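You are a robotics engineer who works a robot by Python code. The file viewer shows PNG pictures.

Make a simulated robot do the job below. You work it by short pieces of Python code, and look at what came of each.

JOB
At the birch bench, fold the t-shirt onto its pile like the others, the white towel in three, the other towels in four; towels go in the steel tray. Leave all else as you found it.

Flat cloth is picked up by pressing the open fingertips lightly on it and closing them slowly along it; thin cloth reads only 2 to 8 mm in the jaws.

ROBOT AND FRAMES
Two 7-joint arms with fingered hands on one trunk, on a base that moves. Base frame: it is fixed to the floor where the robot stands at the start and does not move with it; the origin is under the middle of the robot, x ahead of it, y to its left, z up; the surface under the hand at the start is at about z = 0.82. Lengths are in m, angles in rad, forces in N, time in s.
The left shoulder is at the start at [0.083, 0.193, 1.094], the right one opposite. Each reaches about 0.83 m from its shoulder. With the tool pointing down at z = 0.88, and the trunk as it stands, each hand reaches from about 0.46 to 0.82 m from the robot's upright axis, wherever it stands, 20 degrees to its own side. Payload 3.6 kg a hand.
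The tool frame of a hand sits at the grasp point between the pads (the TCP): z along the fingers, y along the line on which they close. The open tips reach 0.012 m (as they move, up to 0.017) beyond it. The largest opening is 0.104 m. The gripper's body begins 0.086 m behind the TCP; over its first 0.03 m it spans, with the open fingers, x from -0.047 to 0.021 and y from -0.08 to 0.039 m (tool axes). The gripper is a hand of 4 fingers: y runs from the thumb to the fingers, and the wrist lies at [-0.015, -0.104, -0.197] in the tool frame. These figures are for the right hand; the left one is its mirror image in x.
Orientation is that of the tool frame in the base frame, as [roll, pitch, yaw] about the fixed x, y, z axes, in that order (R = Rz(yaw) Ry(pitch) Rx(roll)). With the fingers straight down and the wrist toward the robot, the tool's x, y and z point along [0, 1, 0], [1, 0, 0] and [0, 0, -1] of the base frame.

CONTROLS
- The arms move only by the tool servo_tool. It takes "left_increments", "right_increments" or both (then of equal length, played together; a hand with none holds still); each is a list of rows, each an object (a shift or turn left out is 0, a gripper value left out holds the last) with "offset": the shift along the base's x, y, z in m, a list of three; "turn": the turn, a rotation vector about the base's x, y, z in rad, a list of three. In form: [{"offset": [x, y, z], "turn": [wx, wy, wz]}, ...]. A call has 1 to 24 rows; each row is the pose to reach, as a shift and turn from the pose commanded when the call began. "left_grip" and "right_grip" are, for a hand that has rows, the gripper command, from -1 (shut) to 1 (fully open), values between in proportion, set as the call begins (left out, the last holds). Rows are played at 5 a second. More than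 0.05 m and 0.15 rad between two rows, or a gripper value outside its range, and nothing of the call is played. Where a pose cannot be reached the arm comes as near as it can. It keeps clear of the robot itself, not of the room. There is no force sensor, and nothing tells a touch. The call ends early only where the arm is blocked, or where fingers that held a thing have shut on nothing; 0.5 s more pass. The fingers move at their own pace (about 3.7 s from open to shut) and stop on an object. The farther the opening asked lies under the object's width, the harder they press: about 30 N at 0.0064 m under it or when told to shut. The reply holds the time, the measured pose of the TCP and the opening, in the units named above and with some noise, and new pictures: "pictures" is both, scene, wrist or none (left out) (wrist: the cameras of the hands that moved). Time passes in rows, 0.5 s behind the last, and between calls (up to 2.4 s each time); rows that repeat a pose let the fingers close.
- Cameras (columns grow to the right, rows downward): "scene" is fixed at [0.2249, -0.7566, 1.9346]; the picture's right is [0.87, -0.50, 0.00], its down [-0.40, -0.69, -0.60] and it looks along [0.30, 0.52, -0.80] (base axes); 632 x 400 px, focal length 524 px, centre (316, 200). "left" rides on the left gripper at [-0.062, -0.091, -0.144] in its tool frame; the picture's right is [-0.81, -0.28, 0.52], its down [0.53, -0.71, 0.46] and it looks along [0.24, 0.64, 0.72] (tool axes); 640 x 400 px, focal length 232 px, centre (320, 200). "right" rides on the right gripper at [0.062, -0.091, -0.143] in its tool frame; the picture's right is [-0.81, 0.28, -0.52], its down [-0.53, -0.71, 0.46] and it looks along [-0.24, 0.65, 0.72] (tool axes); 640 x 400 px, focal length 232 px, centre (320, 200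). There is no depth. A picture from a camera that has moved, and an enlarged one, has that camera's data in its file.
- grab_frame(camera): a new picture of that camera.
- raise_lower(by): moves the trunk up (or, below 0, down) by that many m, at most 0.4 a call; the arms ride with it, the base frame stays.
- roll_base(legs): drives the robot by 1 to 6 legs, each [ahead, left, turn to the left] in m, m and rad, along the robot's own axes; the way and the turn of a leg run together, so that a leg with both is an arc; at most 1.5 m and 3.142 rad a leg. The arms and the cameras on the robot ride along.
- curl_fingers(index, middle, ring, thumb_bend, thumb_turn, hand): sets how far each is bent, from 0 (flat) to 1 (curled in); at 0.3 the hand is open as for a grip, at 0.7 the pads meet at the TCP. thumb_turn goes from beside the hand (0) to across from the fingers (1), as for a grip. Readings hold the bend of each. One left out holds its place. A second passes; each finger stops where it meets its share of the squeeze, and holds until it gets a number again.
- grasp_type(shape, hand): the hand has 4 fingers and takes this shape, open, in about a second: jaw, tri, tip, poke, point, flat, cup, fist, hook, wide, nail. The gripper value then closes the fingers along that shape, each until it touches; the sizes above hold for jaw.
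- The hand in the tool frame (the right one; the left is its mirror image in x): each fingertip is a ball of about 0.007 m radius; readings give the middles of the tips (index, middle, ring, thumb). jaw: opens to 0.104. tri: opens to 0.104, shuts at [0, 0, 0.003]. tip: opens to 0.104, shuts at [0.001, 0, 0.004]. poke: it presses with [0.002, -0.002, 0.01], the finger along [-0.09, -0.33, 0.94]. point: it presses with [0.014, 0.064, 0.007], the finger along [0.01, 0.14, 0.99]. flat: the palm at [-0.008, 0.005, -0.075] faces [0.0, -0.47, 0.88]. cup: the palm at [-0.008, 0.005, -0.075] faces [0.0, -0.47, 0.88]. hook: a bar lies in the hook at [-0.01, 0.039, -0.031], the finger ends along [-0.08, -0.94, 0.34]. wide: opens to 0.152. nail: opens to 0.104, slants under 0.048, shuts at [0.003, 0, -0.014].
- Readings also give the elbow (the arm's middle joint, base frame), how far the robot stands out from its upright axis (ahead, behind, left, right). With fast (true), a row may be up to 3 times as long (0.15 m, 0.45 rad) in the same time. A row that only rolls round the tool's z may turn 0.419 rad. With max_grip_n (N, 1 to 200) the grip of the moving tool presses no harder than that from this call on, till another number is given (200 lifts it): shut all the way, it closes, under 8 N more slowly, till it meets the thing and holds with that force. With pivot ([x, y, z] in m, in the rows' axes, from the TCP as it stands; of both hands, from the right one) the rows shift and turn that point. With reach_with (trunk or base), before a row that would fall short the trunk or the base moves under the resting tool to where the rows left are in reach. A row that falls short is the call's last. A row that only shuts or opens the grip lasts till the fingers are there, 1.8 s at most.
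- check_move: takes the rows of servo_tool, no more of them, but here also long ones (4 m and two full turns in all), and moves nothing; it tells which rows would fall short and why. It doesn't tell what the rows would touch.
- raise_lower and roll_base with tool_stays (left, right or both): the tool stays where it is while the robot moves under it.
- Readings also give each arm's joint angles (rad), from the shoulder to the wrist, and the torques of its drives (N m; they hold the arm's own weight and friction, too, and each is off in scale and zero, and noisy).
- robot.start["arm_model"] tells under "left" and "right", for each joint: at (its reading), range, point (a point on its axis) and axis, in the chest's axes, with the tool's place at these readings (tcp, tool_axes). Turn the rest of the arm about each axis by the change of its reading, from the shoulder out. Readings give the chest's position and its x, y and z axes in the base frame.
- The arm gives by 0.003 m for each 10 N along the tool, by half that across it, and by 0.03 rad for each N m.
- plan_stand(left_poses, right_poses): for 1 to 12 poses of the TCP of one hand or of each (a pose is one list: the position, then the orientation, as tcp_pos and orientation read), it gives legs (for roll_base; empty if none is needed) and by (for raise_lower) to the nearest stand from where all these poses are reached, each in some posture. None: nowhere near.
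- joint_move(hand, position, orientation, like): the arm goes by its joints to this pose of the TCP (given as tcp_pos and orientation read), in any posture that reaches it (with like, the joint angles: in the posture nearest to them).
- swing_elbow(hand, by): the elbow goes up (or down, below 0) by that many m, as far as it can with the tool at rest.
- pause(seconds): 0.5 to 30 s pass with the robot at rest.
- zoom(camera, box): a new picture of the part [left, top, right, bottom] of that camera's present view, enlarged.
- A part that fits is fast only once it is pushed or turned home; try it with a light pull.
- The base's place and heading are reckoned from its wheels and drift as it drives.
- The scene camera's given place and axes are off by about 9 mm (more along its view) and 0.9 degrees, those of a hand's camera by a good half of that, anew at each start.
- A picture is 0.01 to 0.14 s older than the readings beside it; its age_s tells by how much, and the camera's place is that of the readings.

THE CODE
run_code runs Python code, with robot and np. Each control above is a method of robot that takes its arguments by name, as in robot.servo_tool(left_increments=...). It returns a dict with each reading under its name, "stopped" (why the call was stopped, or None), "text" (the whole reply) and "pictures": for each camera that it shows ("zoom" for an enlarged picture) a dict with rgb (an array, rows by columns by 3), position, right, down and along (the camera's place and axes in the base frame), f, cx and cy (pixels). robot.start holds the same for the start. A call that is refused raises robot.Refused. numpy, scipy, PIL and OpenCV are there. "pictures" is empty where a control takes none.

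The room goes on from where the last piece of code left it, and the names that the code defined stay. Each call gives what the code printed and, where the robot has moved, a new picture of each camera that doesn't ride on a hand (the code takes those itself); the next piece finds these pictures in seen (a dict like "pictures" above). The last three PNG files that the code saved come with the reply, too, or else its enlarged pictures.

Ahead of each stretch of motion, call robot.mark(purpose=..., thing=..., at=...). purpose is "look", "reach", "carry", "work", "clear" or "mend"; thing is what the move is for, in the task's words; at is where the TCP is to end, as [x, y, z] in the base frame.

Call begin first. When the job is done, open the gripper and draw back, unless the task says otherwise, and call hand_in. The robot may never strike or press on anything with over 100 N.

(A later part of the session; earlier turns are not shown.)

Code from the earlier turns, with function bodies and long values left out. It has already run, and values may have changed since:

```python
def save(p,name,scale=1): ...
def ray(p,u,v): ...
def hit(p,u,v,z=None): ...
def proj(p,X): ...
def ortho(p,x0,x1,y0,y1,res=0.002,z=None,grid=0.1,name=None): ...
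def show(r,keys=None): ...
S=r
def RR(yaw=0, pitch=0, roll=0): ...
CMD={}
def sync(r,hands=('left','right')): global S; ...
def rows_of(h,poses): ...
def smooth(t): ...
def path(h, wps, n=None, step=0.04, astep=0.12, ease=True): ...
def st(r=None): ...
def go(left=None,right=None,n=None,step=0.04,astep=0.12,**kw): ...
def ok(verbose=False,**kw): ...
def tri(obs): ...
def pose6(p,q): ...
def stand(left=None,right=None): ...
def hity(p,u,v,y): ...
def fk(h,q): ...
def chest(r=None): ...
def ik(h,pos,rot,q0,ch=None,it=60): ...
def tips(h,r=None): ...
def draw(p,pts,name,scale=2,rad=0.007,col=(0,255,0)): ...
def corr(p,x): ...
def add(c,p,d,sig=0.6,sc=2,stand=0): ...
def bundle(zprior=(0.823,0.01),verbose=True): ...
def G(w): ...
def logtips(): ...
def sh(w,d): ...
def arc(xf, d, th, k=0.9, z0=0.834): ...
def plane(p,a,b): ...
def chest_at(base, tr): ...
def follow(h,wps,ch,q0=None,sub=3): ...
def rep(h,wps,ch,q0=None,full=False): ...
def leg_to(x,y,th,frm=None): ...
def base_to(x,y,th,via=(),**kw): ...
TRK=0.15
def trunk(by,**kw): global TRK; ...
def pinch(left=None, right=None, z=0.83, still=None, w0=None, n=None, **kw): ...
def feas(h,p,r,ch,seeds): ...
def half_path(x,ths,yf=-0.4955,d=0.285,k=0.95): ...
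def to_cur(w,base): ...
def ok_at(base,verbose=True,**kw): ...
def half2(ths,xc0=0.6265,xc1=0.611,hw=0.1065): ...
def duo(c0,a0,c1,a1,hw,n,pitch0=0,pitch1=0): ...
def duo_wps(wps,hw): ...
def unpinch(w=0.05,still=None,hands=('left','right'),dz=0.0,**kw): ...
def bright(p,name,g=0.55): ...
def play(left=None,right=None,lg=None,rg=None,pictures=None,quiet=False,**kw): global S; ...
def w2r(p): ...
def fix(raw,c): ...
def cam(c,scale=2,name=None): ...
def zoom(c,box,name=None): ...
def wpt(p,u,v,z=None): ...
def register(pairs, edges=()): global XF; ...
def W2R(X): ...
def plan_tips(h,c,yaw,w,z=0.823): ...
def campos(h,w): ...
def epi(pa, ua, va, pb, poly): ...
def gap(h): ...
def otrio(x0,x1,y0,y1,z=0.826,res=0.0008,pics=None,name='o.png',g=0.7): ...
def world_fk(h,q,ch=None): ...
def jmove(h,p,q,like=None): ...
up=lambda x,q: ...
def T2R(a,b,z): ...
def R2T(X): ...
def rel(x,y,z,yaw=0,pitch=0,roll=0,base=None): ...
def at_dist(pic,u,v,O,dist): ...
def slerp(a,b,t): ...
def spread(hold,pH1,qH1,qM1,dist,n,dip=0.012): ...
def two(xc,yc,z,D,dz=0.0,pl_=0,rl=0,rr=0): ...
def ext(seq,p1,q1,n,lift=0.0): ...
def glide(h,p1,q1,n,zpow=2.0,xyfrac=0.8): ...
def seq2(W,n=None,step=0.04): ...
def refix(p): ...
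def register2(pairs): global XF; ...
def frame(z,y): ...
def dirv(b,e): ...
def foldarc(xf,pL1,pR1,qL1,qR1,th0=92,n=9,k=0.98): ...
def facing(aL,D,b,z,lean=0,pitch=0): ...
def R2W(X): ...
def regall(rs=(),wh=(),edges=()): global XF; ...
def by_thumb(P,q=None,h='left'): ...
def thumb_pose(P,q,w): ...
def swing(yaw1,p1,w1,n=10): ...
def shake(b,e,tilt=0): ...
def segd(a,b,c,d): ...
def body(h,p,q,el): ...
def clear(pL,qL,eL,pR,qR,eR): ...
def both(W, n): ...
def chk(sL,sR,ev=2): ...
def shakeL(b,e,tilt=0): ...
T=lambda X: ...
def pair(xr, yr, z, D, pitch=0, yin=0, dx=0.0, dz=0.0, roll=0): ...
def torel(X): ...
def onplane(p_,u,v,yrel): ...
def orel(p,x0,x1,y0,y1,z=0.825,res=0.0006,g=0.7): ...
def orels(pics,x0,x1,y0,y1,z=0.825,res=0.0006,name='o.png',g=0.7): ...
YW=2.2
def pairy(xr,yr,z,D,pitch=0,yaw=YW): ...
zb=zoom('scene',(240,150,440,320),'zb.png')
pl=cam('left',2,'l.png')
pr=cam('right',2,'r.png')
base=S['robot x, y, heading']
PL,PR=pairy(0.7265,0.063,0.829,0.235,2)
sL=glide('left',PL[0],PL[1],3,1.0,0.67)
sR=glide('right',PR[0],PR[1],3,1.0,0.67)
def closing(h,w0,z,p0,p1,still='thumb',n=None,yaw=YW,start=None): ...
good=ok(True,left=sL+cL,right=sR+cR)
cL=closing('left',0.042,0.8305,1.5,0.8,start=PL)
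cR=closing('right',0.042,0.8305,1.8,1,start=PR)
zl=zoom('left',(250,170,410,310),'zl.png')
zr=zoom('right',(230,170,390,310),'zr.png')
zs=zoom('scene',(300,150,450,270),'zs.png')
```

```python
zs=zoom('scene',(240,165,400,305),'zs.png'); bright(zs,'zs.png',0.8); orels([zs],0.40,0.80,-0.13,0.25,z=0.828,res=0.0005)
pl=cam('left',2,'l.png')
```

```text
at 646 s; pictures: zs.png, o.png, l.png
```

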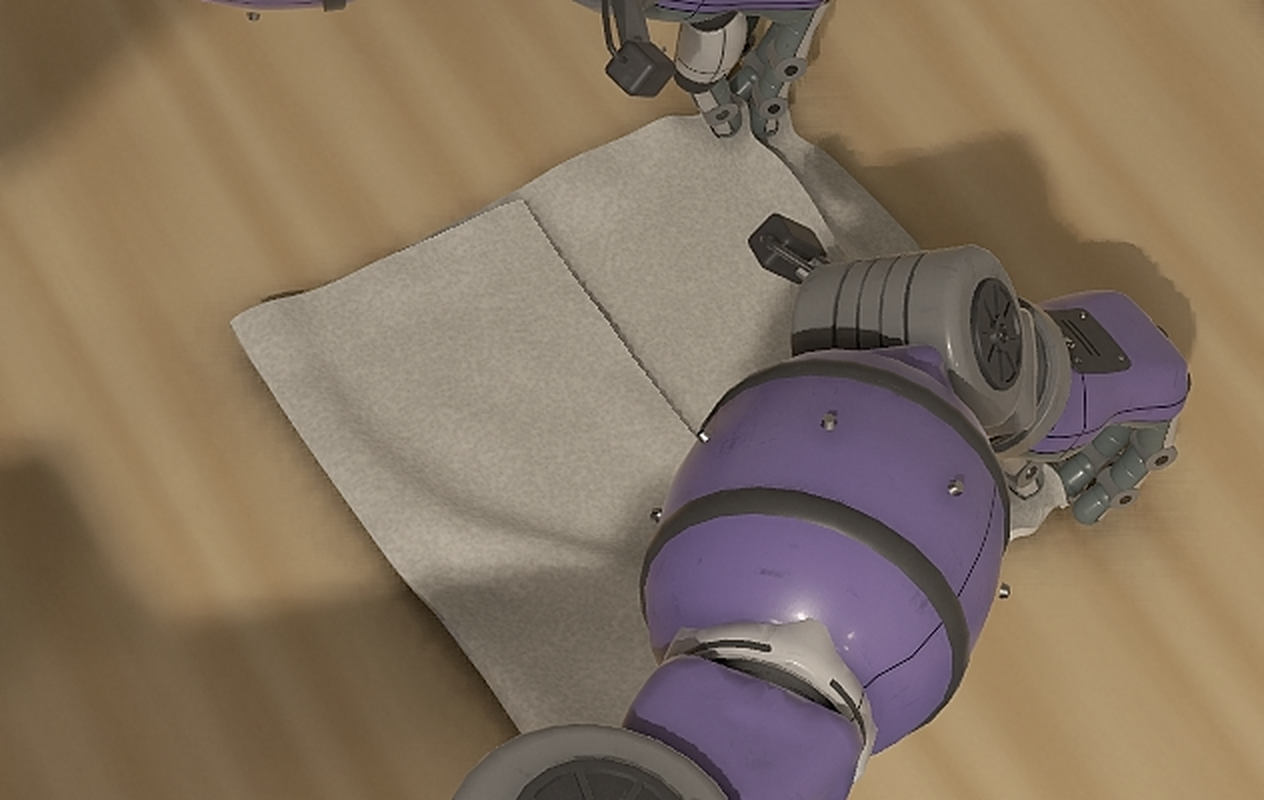

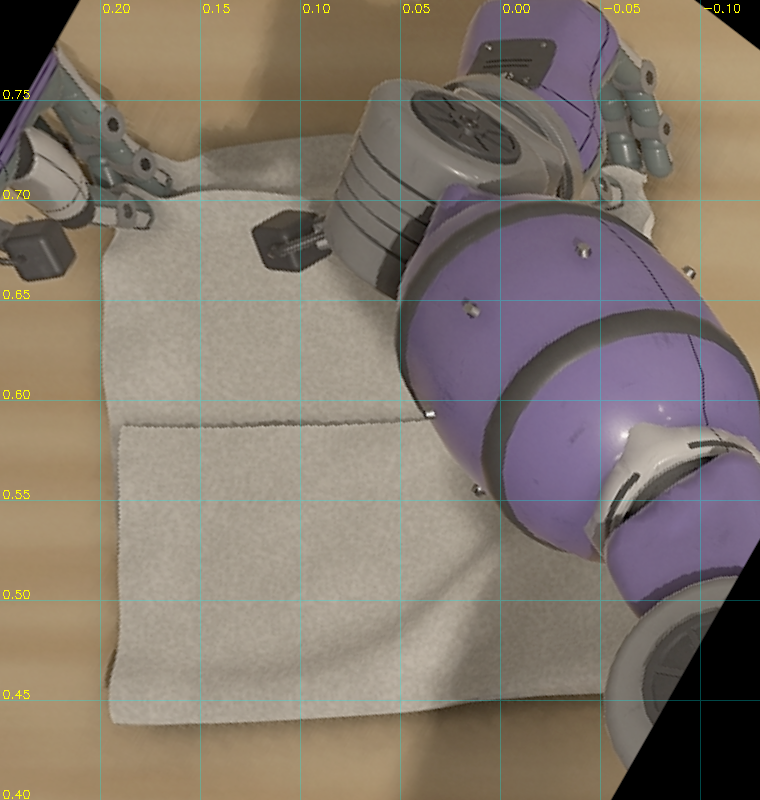

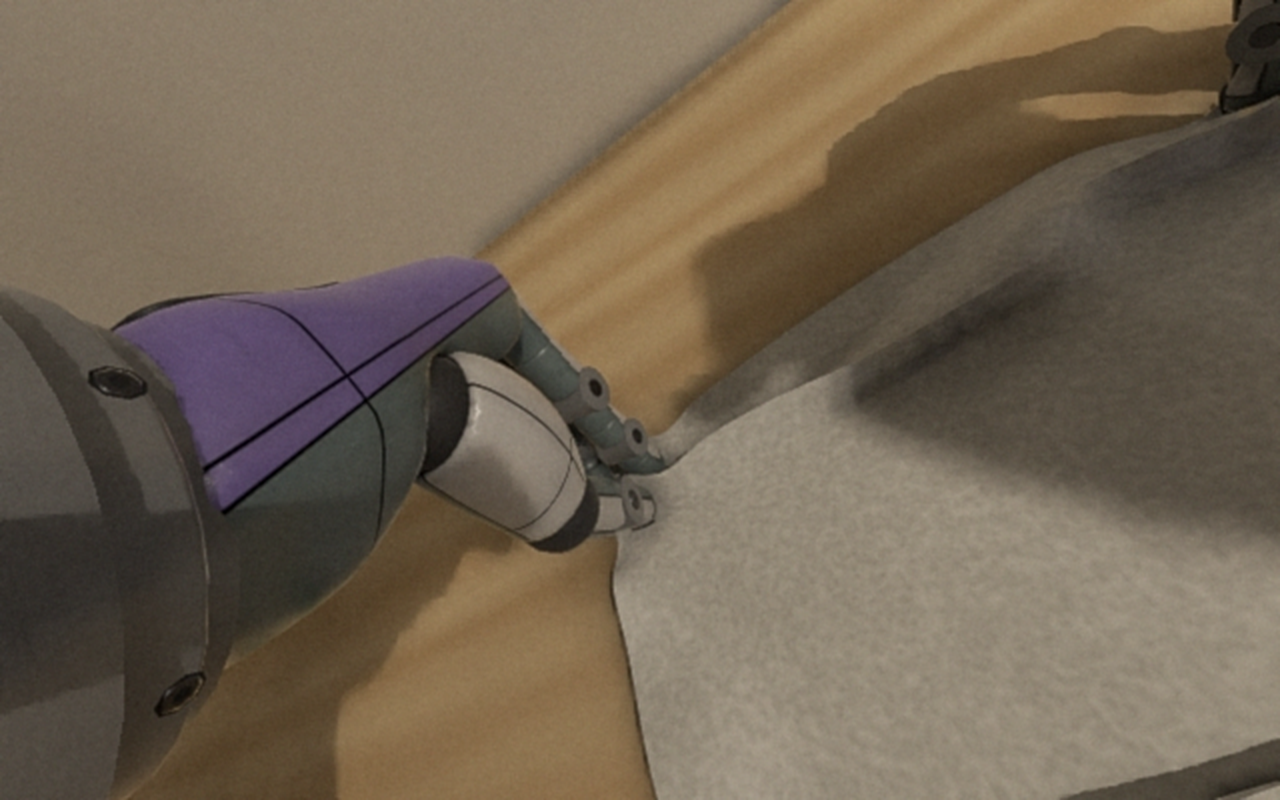

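```python
D=0.235
W=[(0.14,*pairy(0.704,0.062,0.850,D,2,2.2)),(0.30,*pairy(0.682,0.061,0.885,D,6,2.4)),(0.50,*pairy(0.625,0.059,0.910,D,13,2.8)),(0.70,*pairy(0.565,0.057,0.899,D,20,3.2)),
   (0.87,*pairy(0.524,0.0555,0.872,D,24,3.6)),(1.0,*pairy(0.506,0.055,0.853,D,25,3.6))]
sL,sR=both(W,16); good=ok(True,left=sL,right=sR); print(good)
if good:
    robot.mark(purpose='work',thing='white towel',at=[float(x) for x in sL[-1][0]])
    r=play(left=sL,right=sR)
    print(gap('left'),gap('right'))
    zs=zoom('scene',(230,165,400,315),'zs.png'); bright(zs,'zs.png',0.75); pl=cam('left',2,'l.png'); pr=cam('right',2,'r.png')
```

```text
True
left [0.5703, -0.0787, 0.8528] err mm [-0.3  0.1 -0.2] ang 0.006 w 0.0 elbow [0.308, 0.215, 1.036]
right [0.5634, -0.3132, 0.8529] err mm [-0.1  0.5 -0.1] ang 0.006 w 0.0 elbow [0.336, -0.597, 1.062]
t 649.8 base [0.0581, -0.204, -0.093] chest [0.1093, -0.2117, 1.1712]
[0.0171 0.0154 0.013  0.011 ] [0.0164 0.0169 0.0134 0.0146]
at 650 s; pictures: scene, zs.png, l.png, r.png
```

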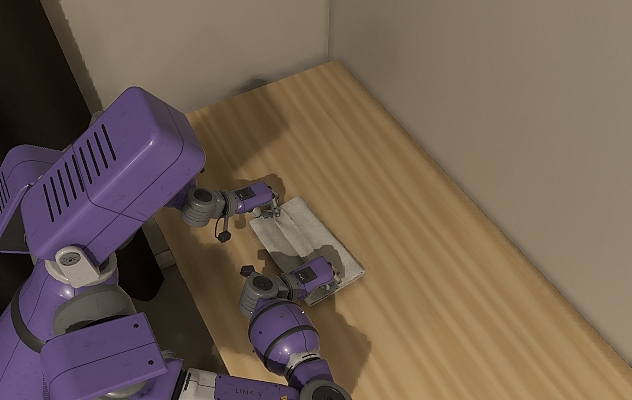

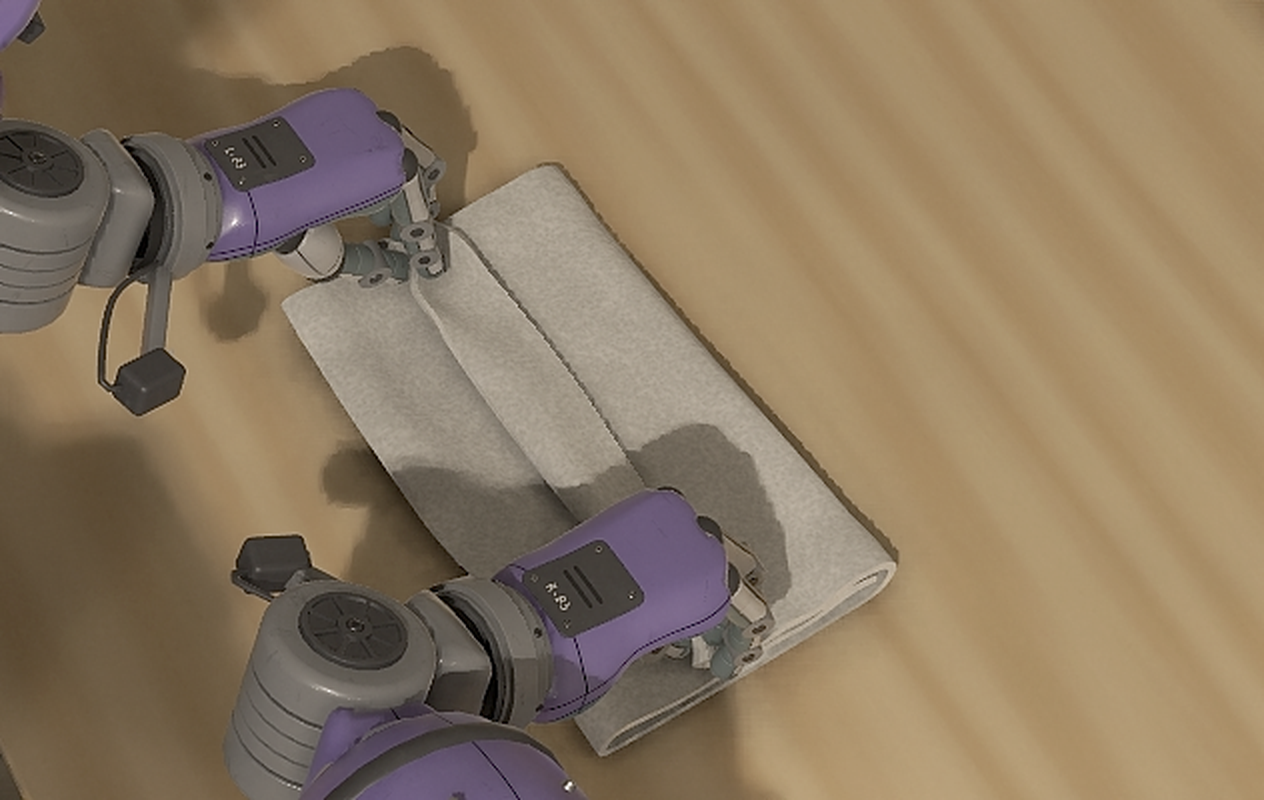

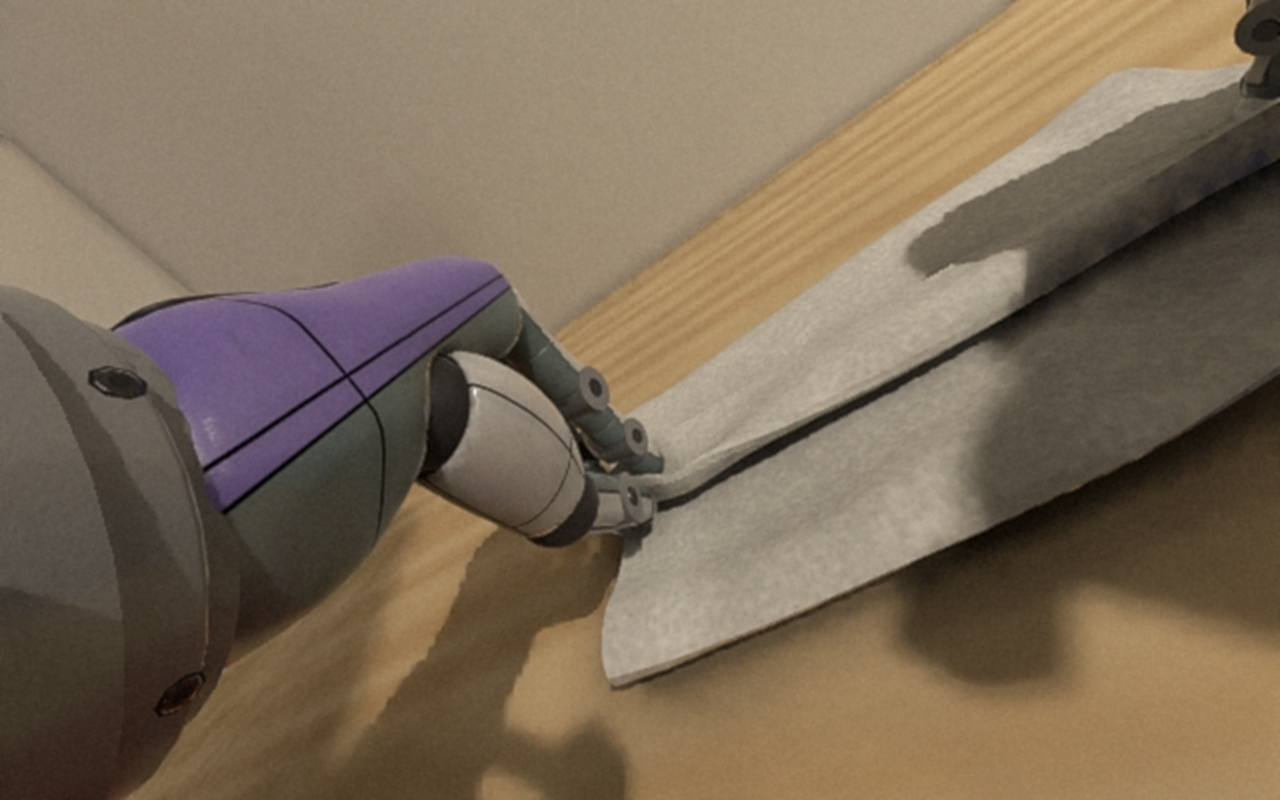

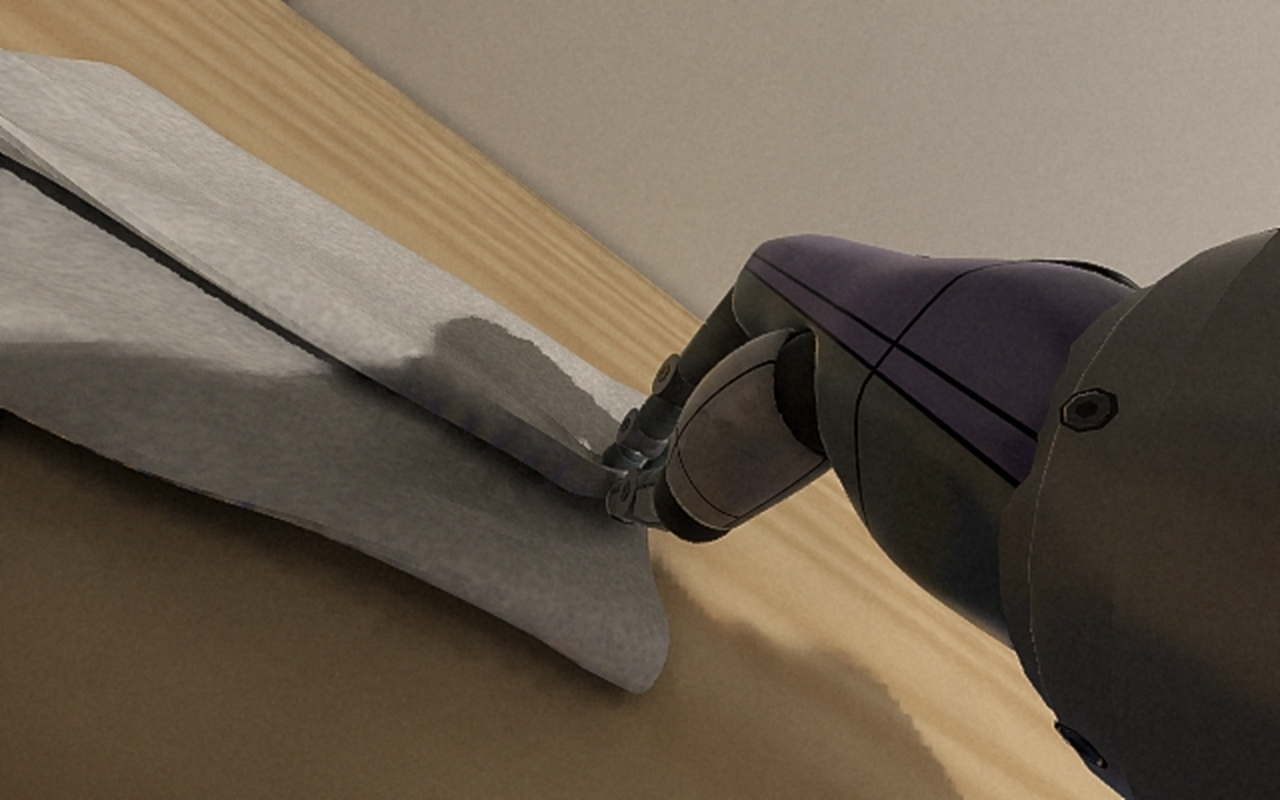

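```python
orels([zs],0.40,0.68,-0.13,0.25,z=0.834,res=0.0004)
z2=zoom('scene',(295,255,375,315),'z2.png'); bright(z2,'z2.png',0.7)
```

```text
at 650 s; pictures: o.png, z2.png
```

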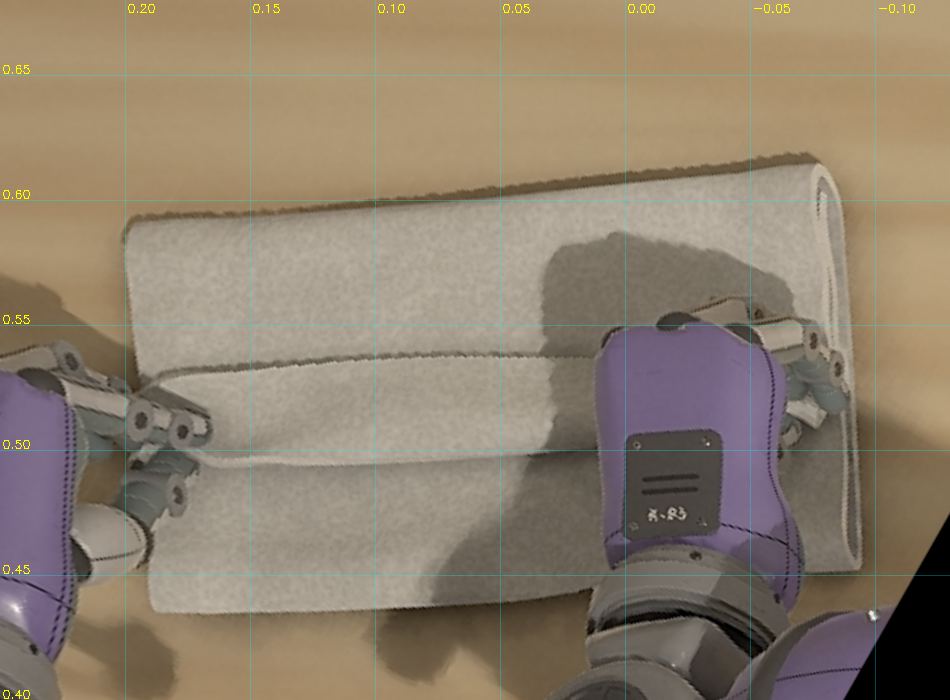

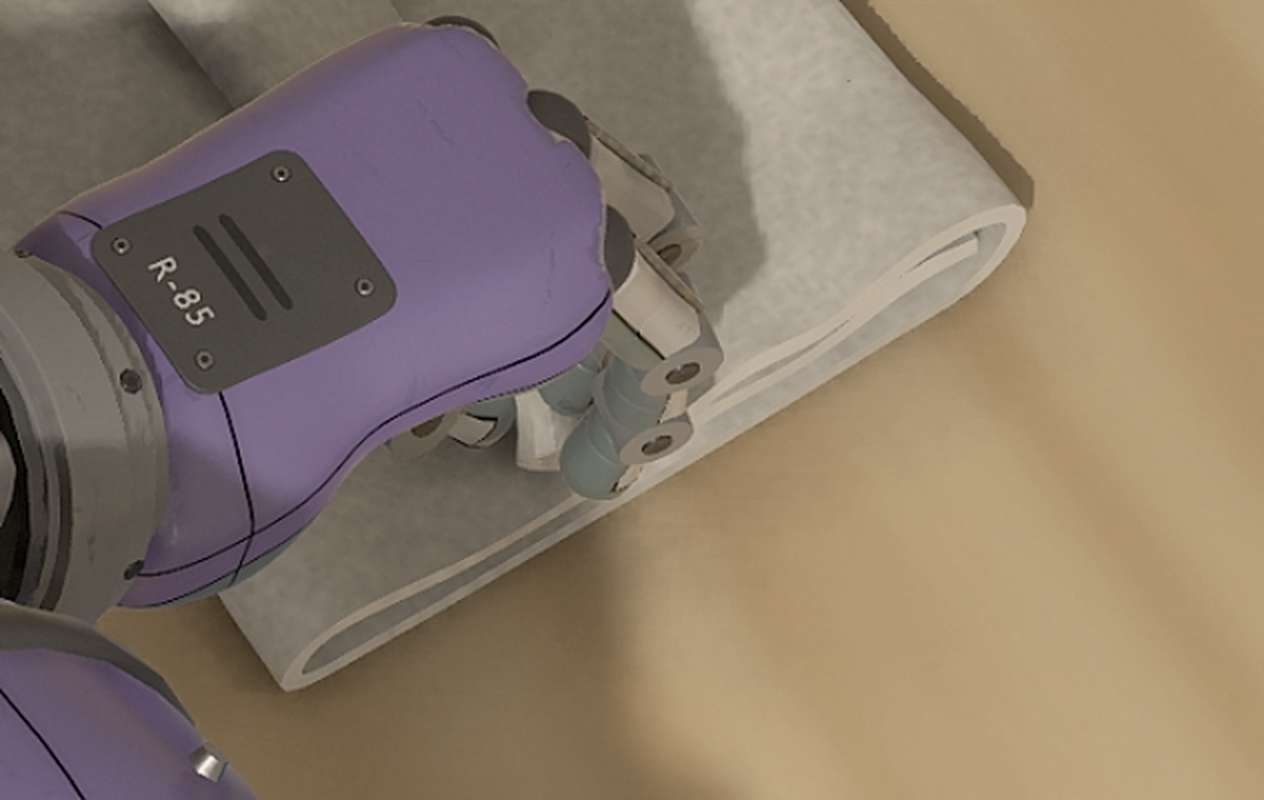

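```python
def two_at(xl,xr,z,pitch,yl=0.172,yr=-0.063,yaw=3.0): return rel(xl,yl,z,yaw,pitch),rel(xr,yr,z,yaw,pitch)
sL,sR=both([(1.0,*two_at(0.495,0.501,0.851,25))],2); r=play(left=sL,right=sR,quiet=True)
W=[(0.25,*two_at(0.489,0.495,0.851,18)),(0.5,*two_at(0.479,0.485,0.853,10)),(0.75,*two_at(0.464,0.472,0.868,6)),(1.0,*two_at(0.450,0.463,0.886,4,0.167,-0.058))]
sL,sR=both(W,14); good=ok(True,left=sL,right=sR); print(good)
if good:
    robot.mark(purpose='clear',thing='white towel',at=[float(x) for x in sL[-1][0]])
    r=play(left=sL,right=sR,lg=G(0.056),rg=G(0.056))
    zs=zoom('scene',(230,165,400,315),'zs.png'); bright(zs,'zs.png',0.75); pl=cam('left',2,'l.png'); pr=cam('right',2,'r.png')
```

```text
True
left [0.5216, -0.0792, 0.8852] err mm [-0.1  0.3 -0.8] ang 0.007 w 0.056 elbow [0.324, 0.219, 1.073]
right [0.5134, -0.3041, 0.8853] err mm [-0.3  0.6 -0.7] ang 0.005 w 0.056 elbow [0.348, -0.5979, 1.098]
t 653.9 base [0.0581, -0.204, -0.093] chest [0.1094, -0.2117, 1.1706]
at 654 s; pictures: scene, zs.png, l.png, r.png
```

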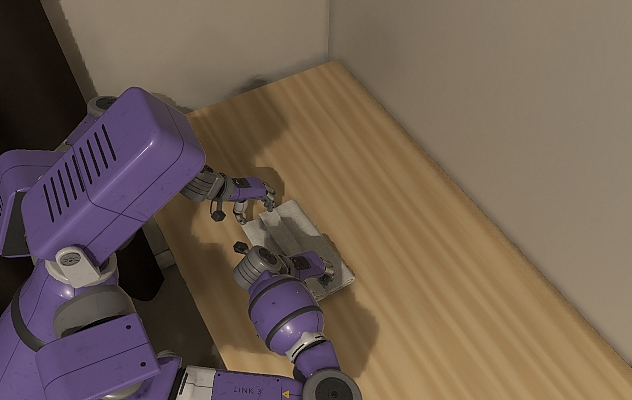

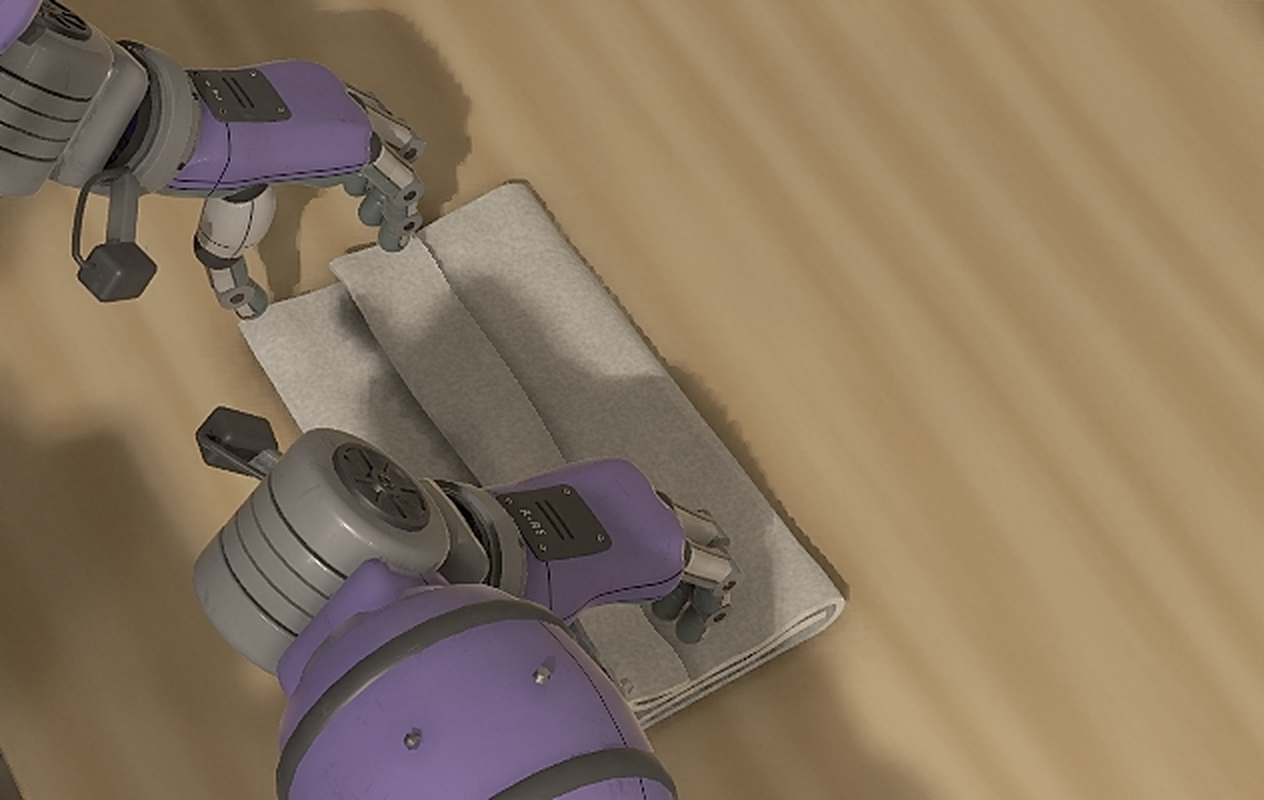

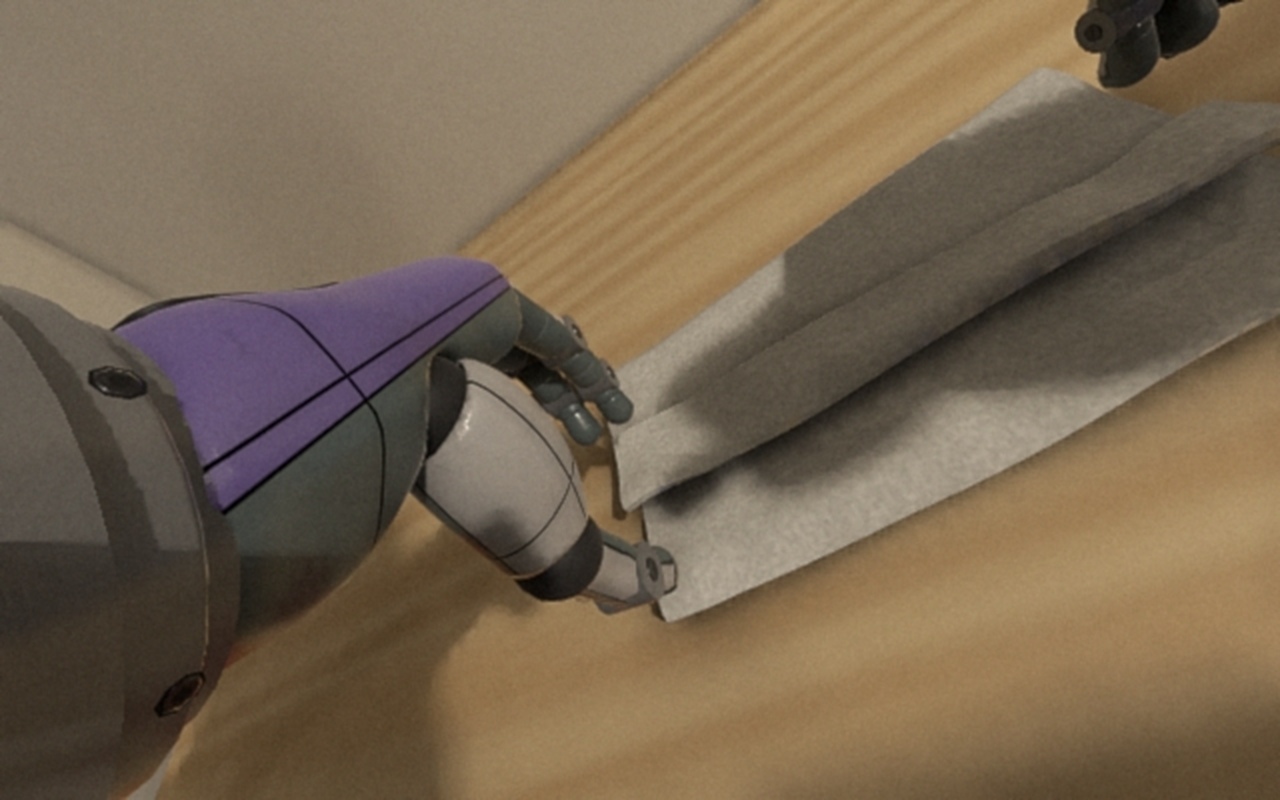

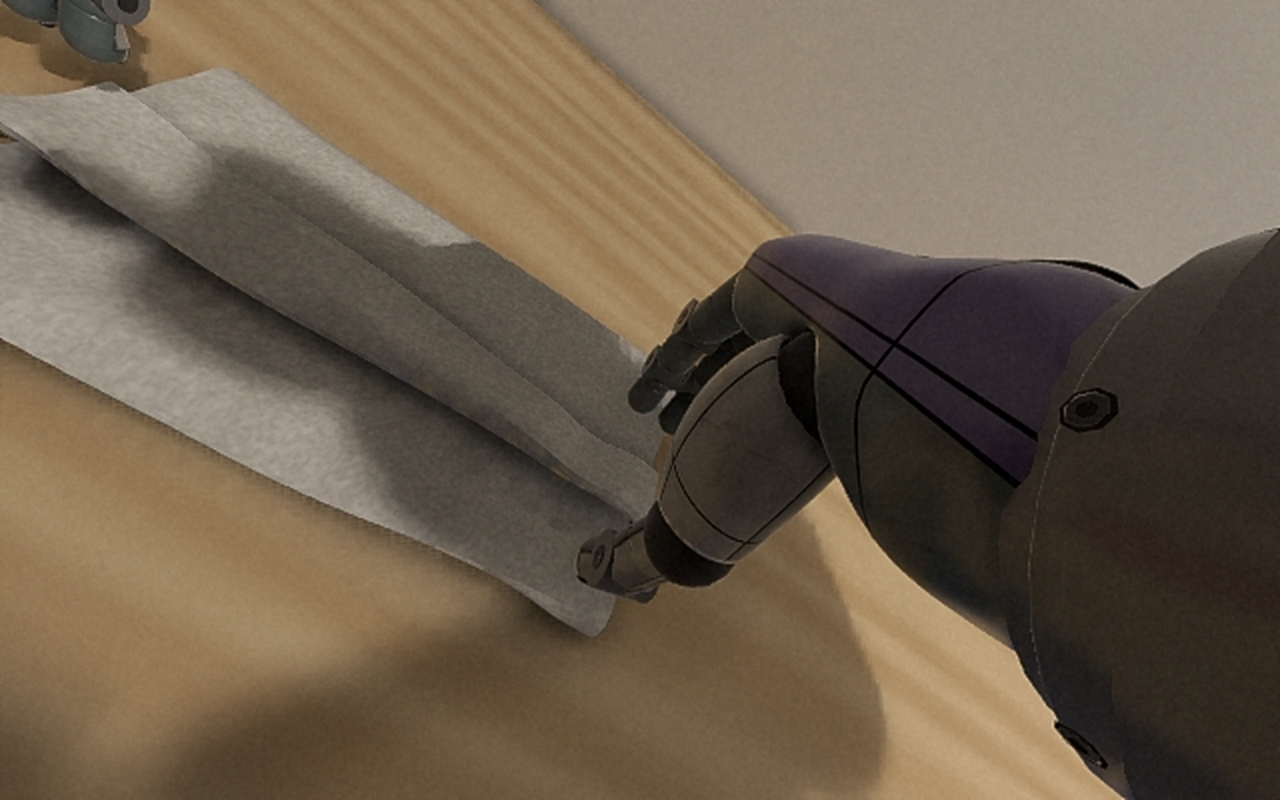

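```python
orels([zs,pl,pr],0.38,0.66,-0.13,0.25,z=0.836,res=0.0006)
z2=zoom('scene',(295,255,375,315),'z2.png'); bright(z2,'z2.png',0.7)
z3=zoom('left',(270,160,430,290),'z3.png'); bright(z3,'z3.png',0.6)
```

```text
at 654 s; pictures: o.png, z2.png, z3.png
```

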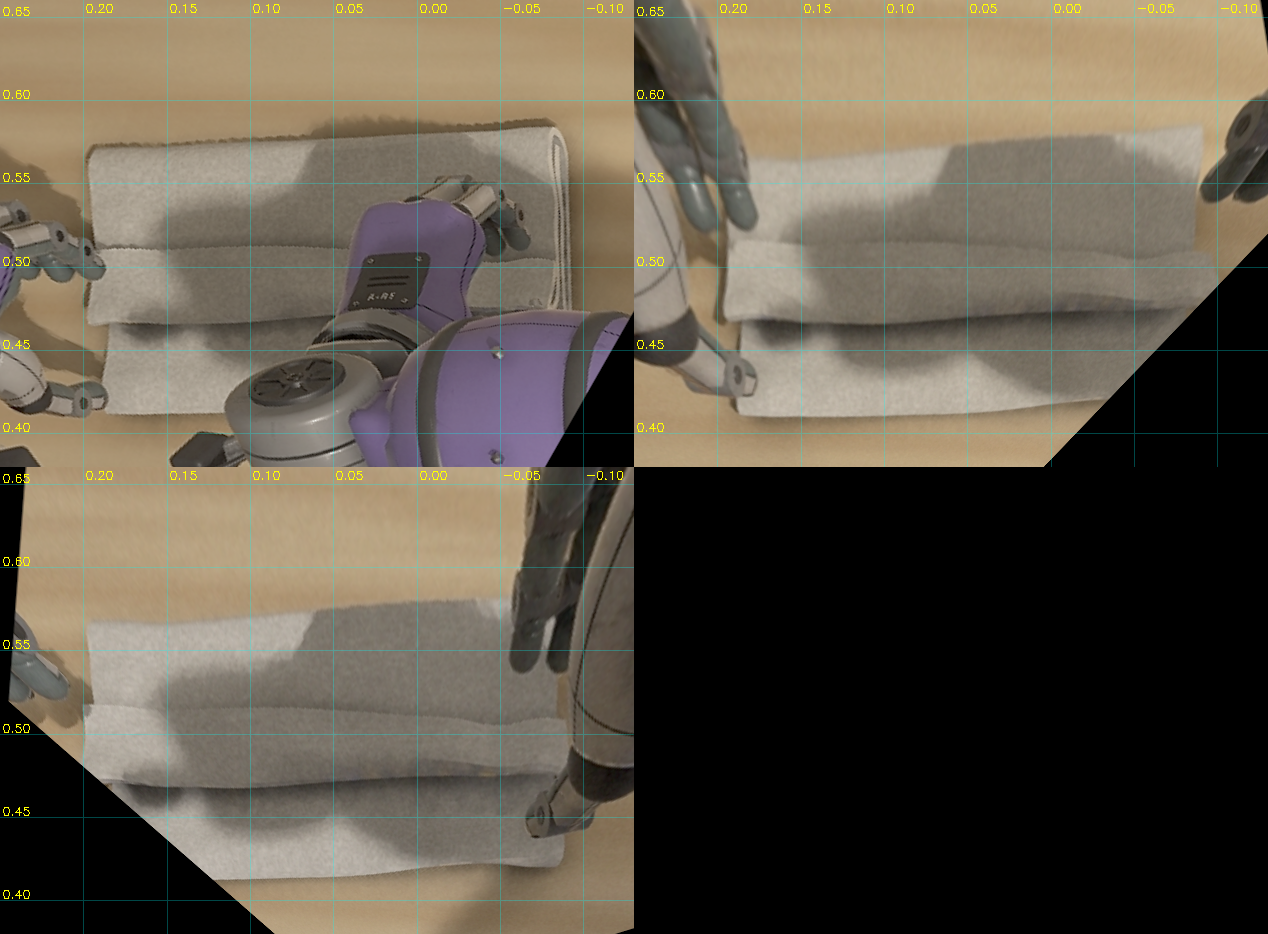

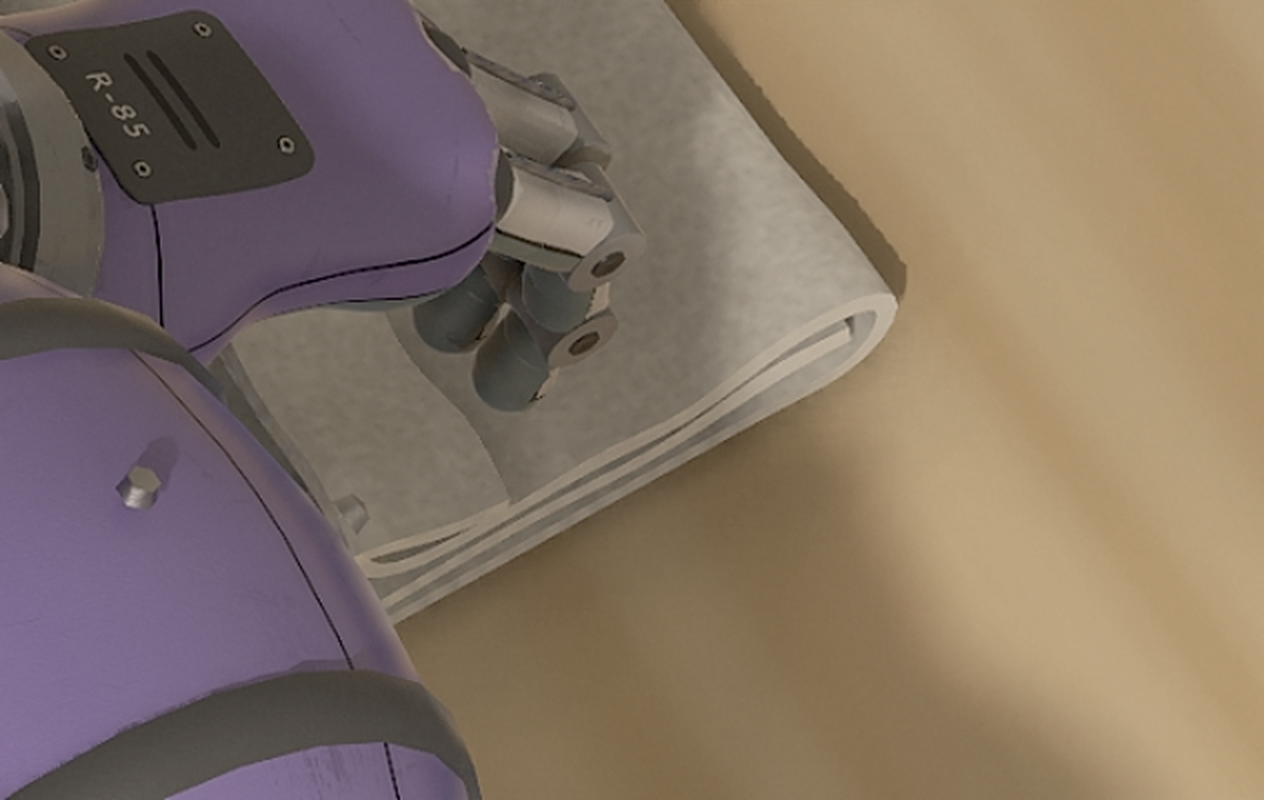

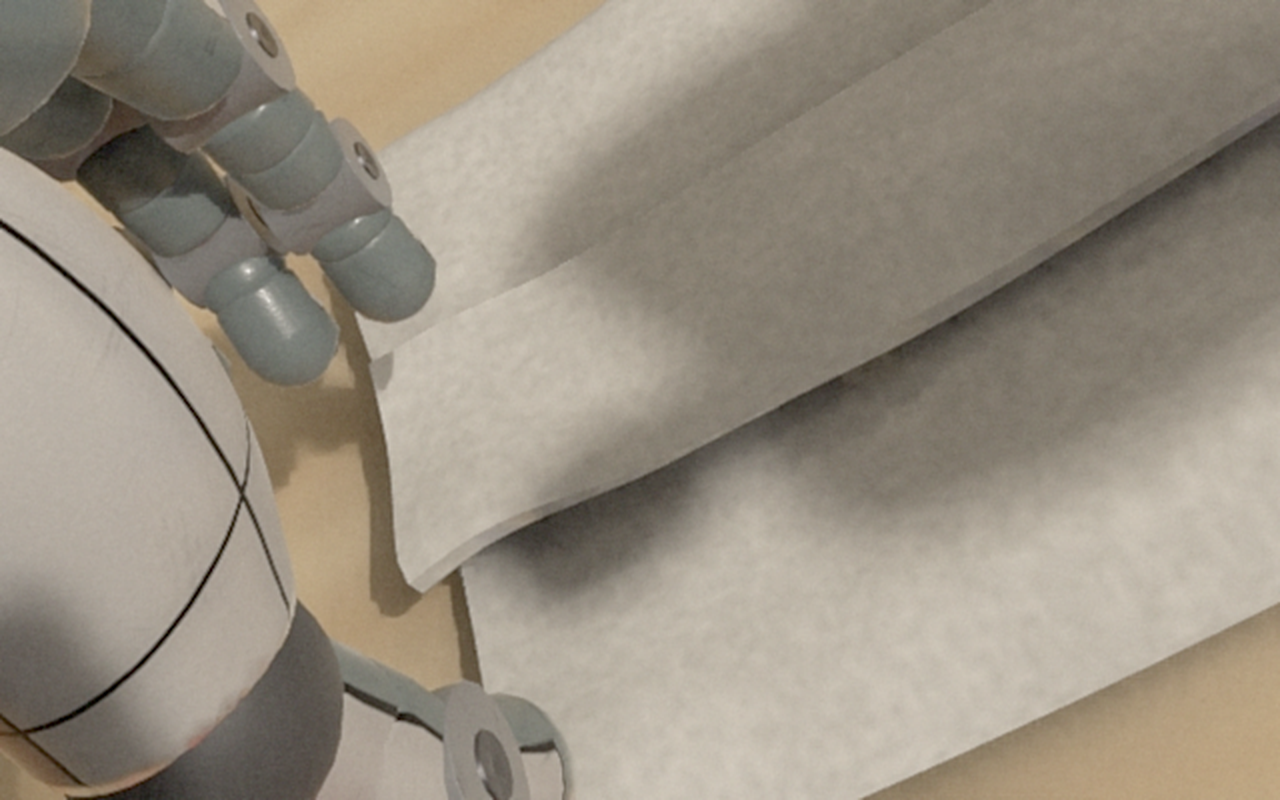

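```python
YW=3.5
def tp(x,y,z,pitch,w,yaw=None):
    P_,q=rel(x,y,z,YW if yaw is None else yaw,pitch); return thumb_pose(P_,q,w)
TL=(0.5235,0.163);TRr=(0.537,-0.052)
w0=0.042
W=[(0.5,tp(TL[0]-0.02,TL[1],0.880,-6,w0),tp(TRr[0]-0.02,TRr[1],0.880,-6,w0)),(0.78,tp(TL[0],TL[1],0.858,-10,w0),tp(TRr[0],TRr[1],0.858,-10,w0)),(1.0,tp(TL[0],TL[1],0.836,-10,w0),tp(TRr[0],TRr[1],0.836,-10,w0))]
sL,sR=both(W,9); good=ok(True,left=sL,right=sR); print(good)
if good:
    robot.mark(purpose='reach',thing='white towel',at=[float(x) for x in sL[-1][0]])
    r=play(left=sL,right=sR,lg=G(w0),rg=G(w0))
    print(torel(tips('left')).round(4),torel(tips('right')).round(4))
    zl=zoom('left',(250,170,410,310),'zl.png'); zr=zoom('right',(230,170,390,310),'zr.png'); zs=zoom('scene',(235,175,395,315),'zs.png'); bright(zs,'zs.png',0.7); bright(zl,'zl.png',0.6); bright(zr,'zr.png',0.6)
```

```text
True
left [0.6236, -0.0917, 0.8364] err mm [0.2 0.  2.1] ang 0.006 w 0.0423 elbow [0.381, 0.157, 1.06]
right [0.6168, -0.3062, 0.8364] err mm [-0.1  0.9  2.1] ang 0.007 w 0.0425 elbow [0.379, -0.55, 1.092]
t 656.2 base [0.0581, -0.204, -0.093] chest [0.1087, -0.2116, 1.1706]
[[0.5804 0.1598 0.8276]
 [0.5776 0.177  0.8279]
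 [0.5783 0.1941 0.8322]
 [0.5234 0.1627 0.838 ]] [[ 0.5911 -0.0426  0.8278]
 [ 0.5932 -0.0599  0.8279]
 [ 0.5953 -0.0761  0.8316]
 [ 0.5366 -0.0511  0.8386]]
at 656 s; pictures: scene, zs.png, zl.png, zr.png
```

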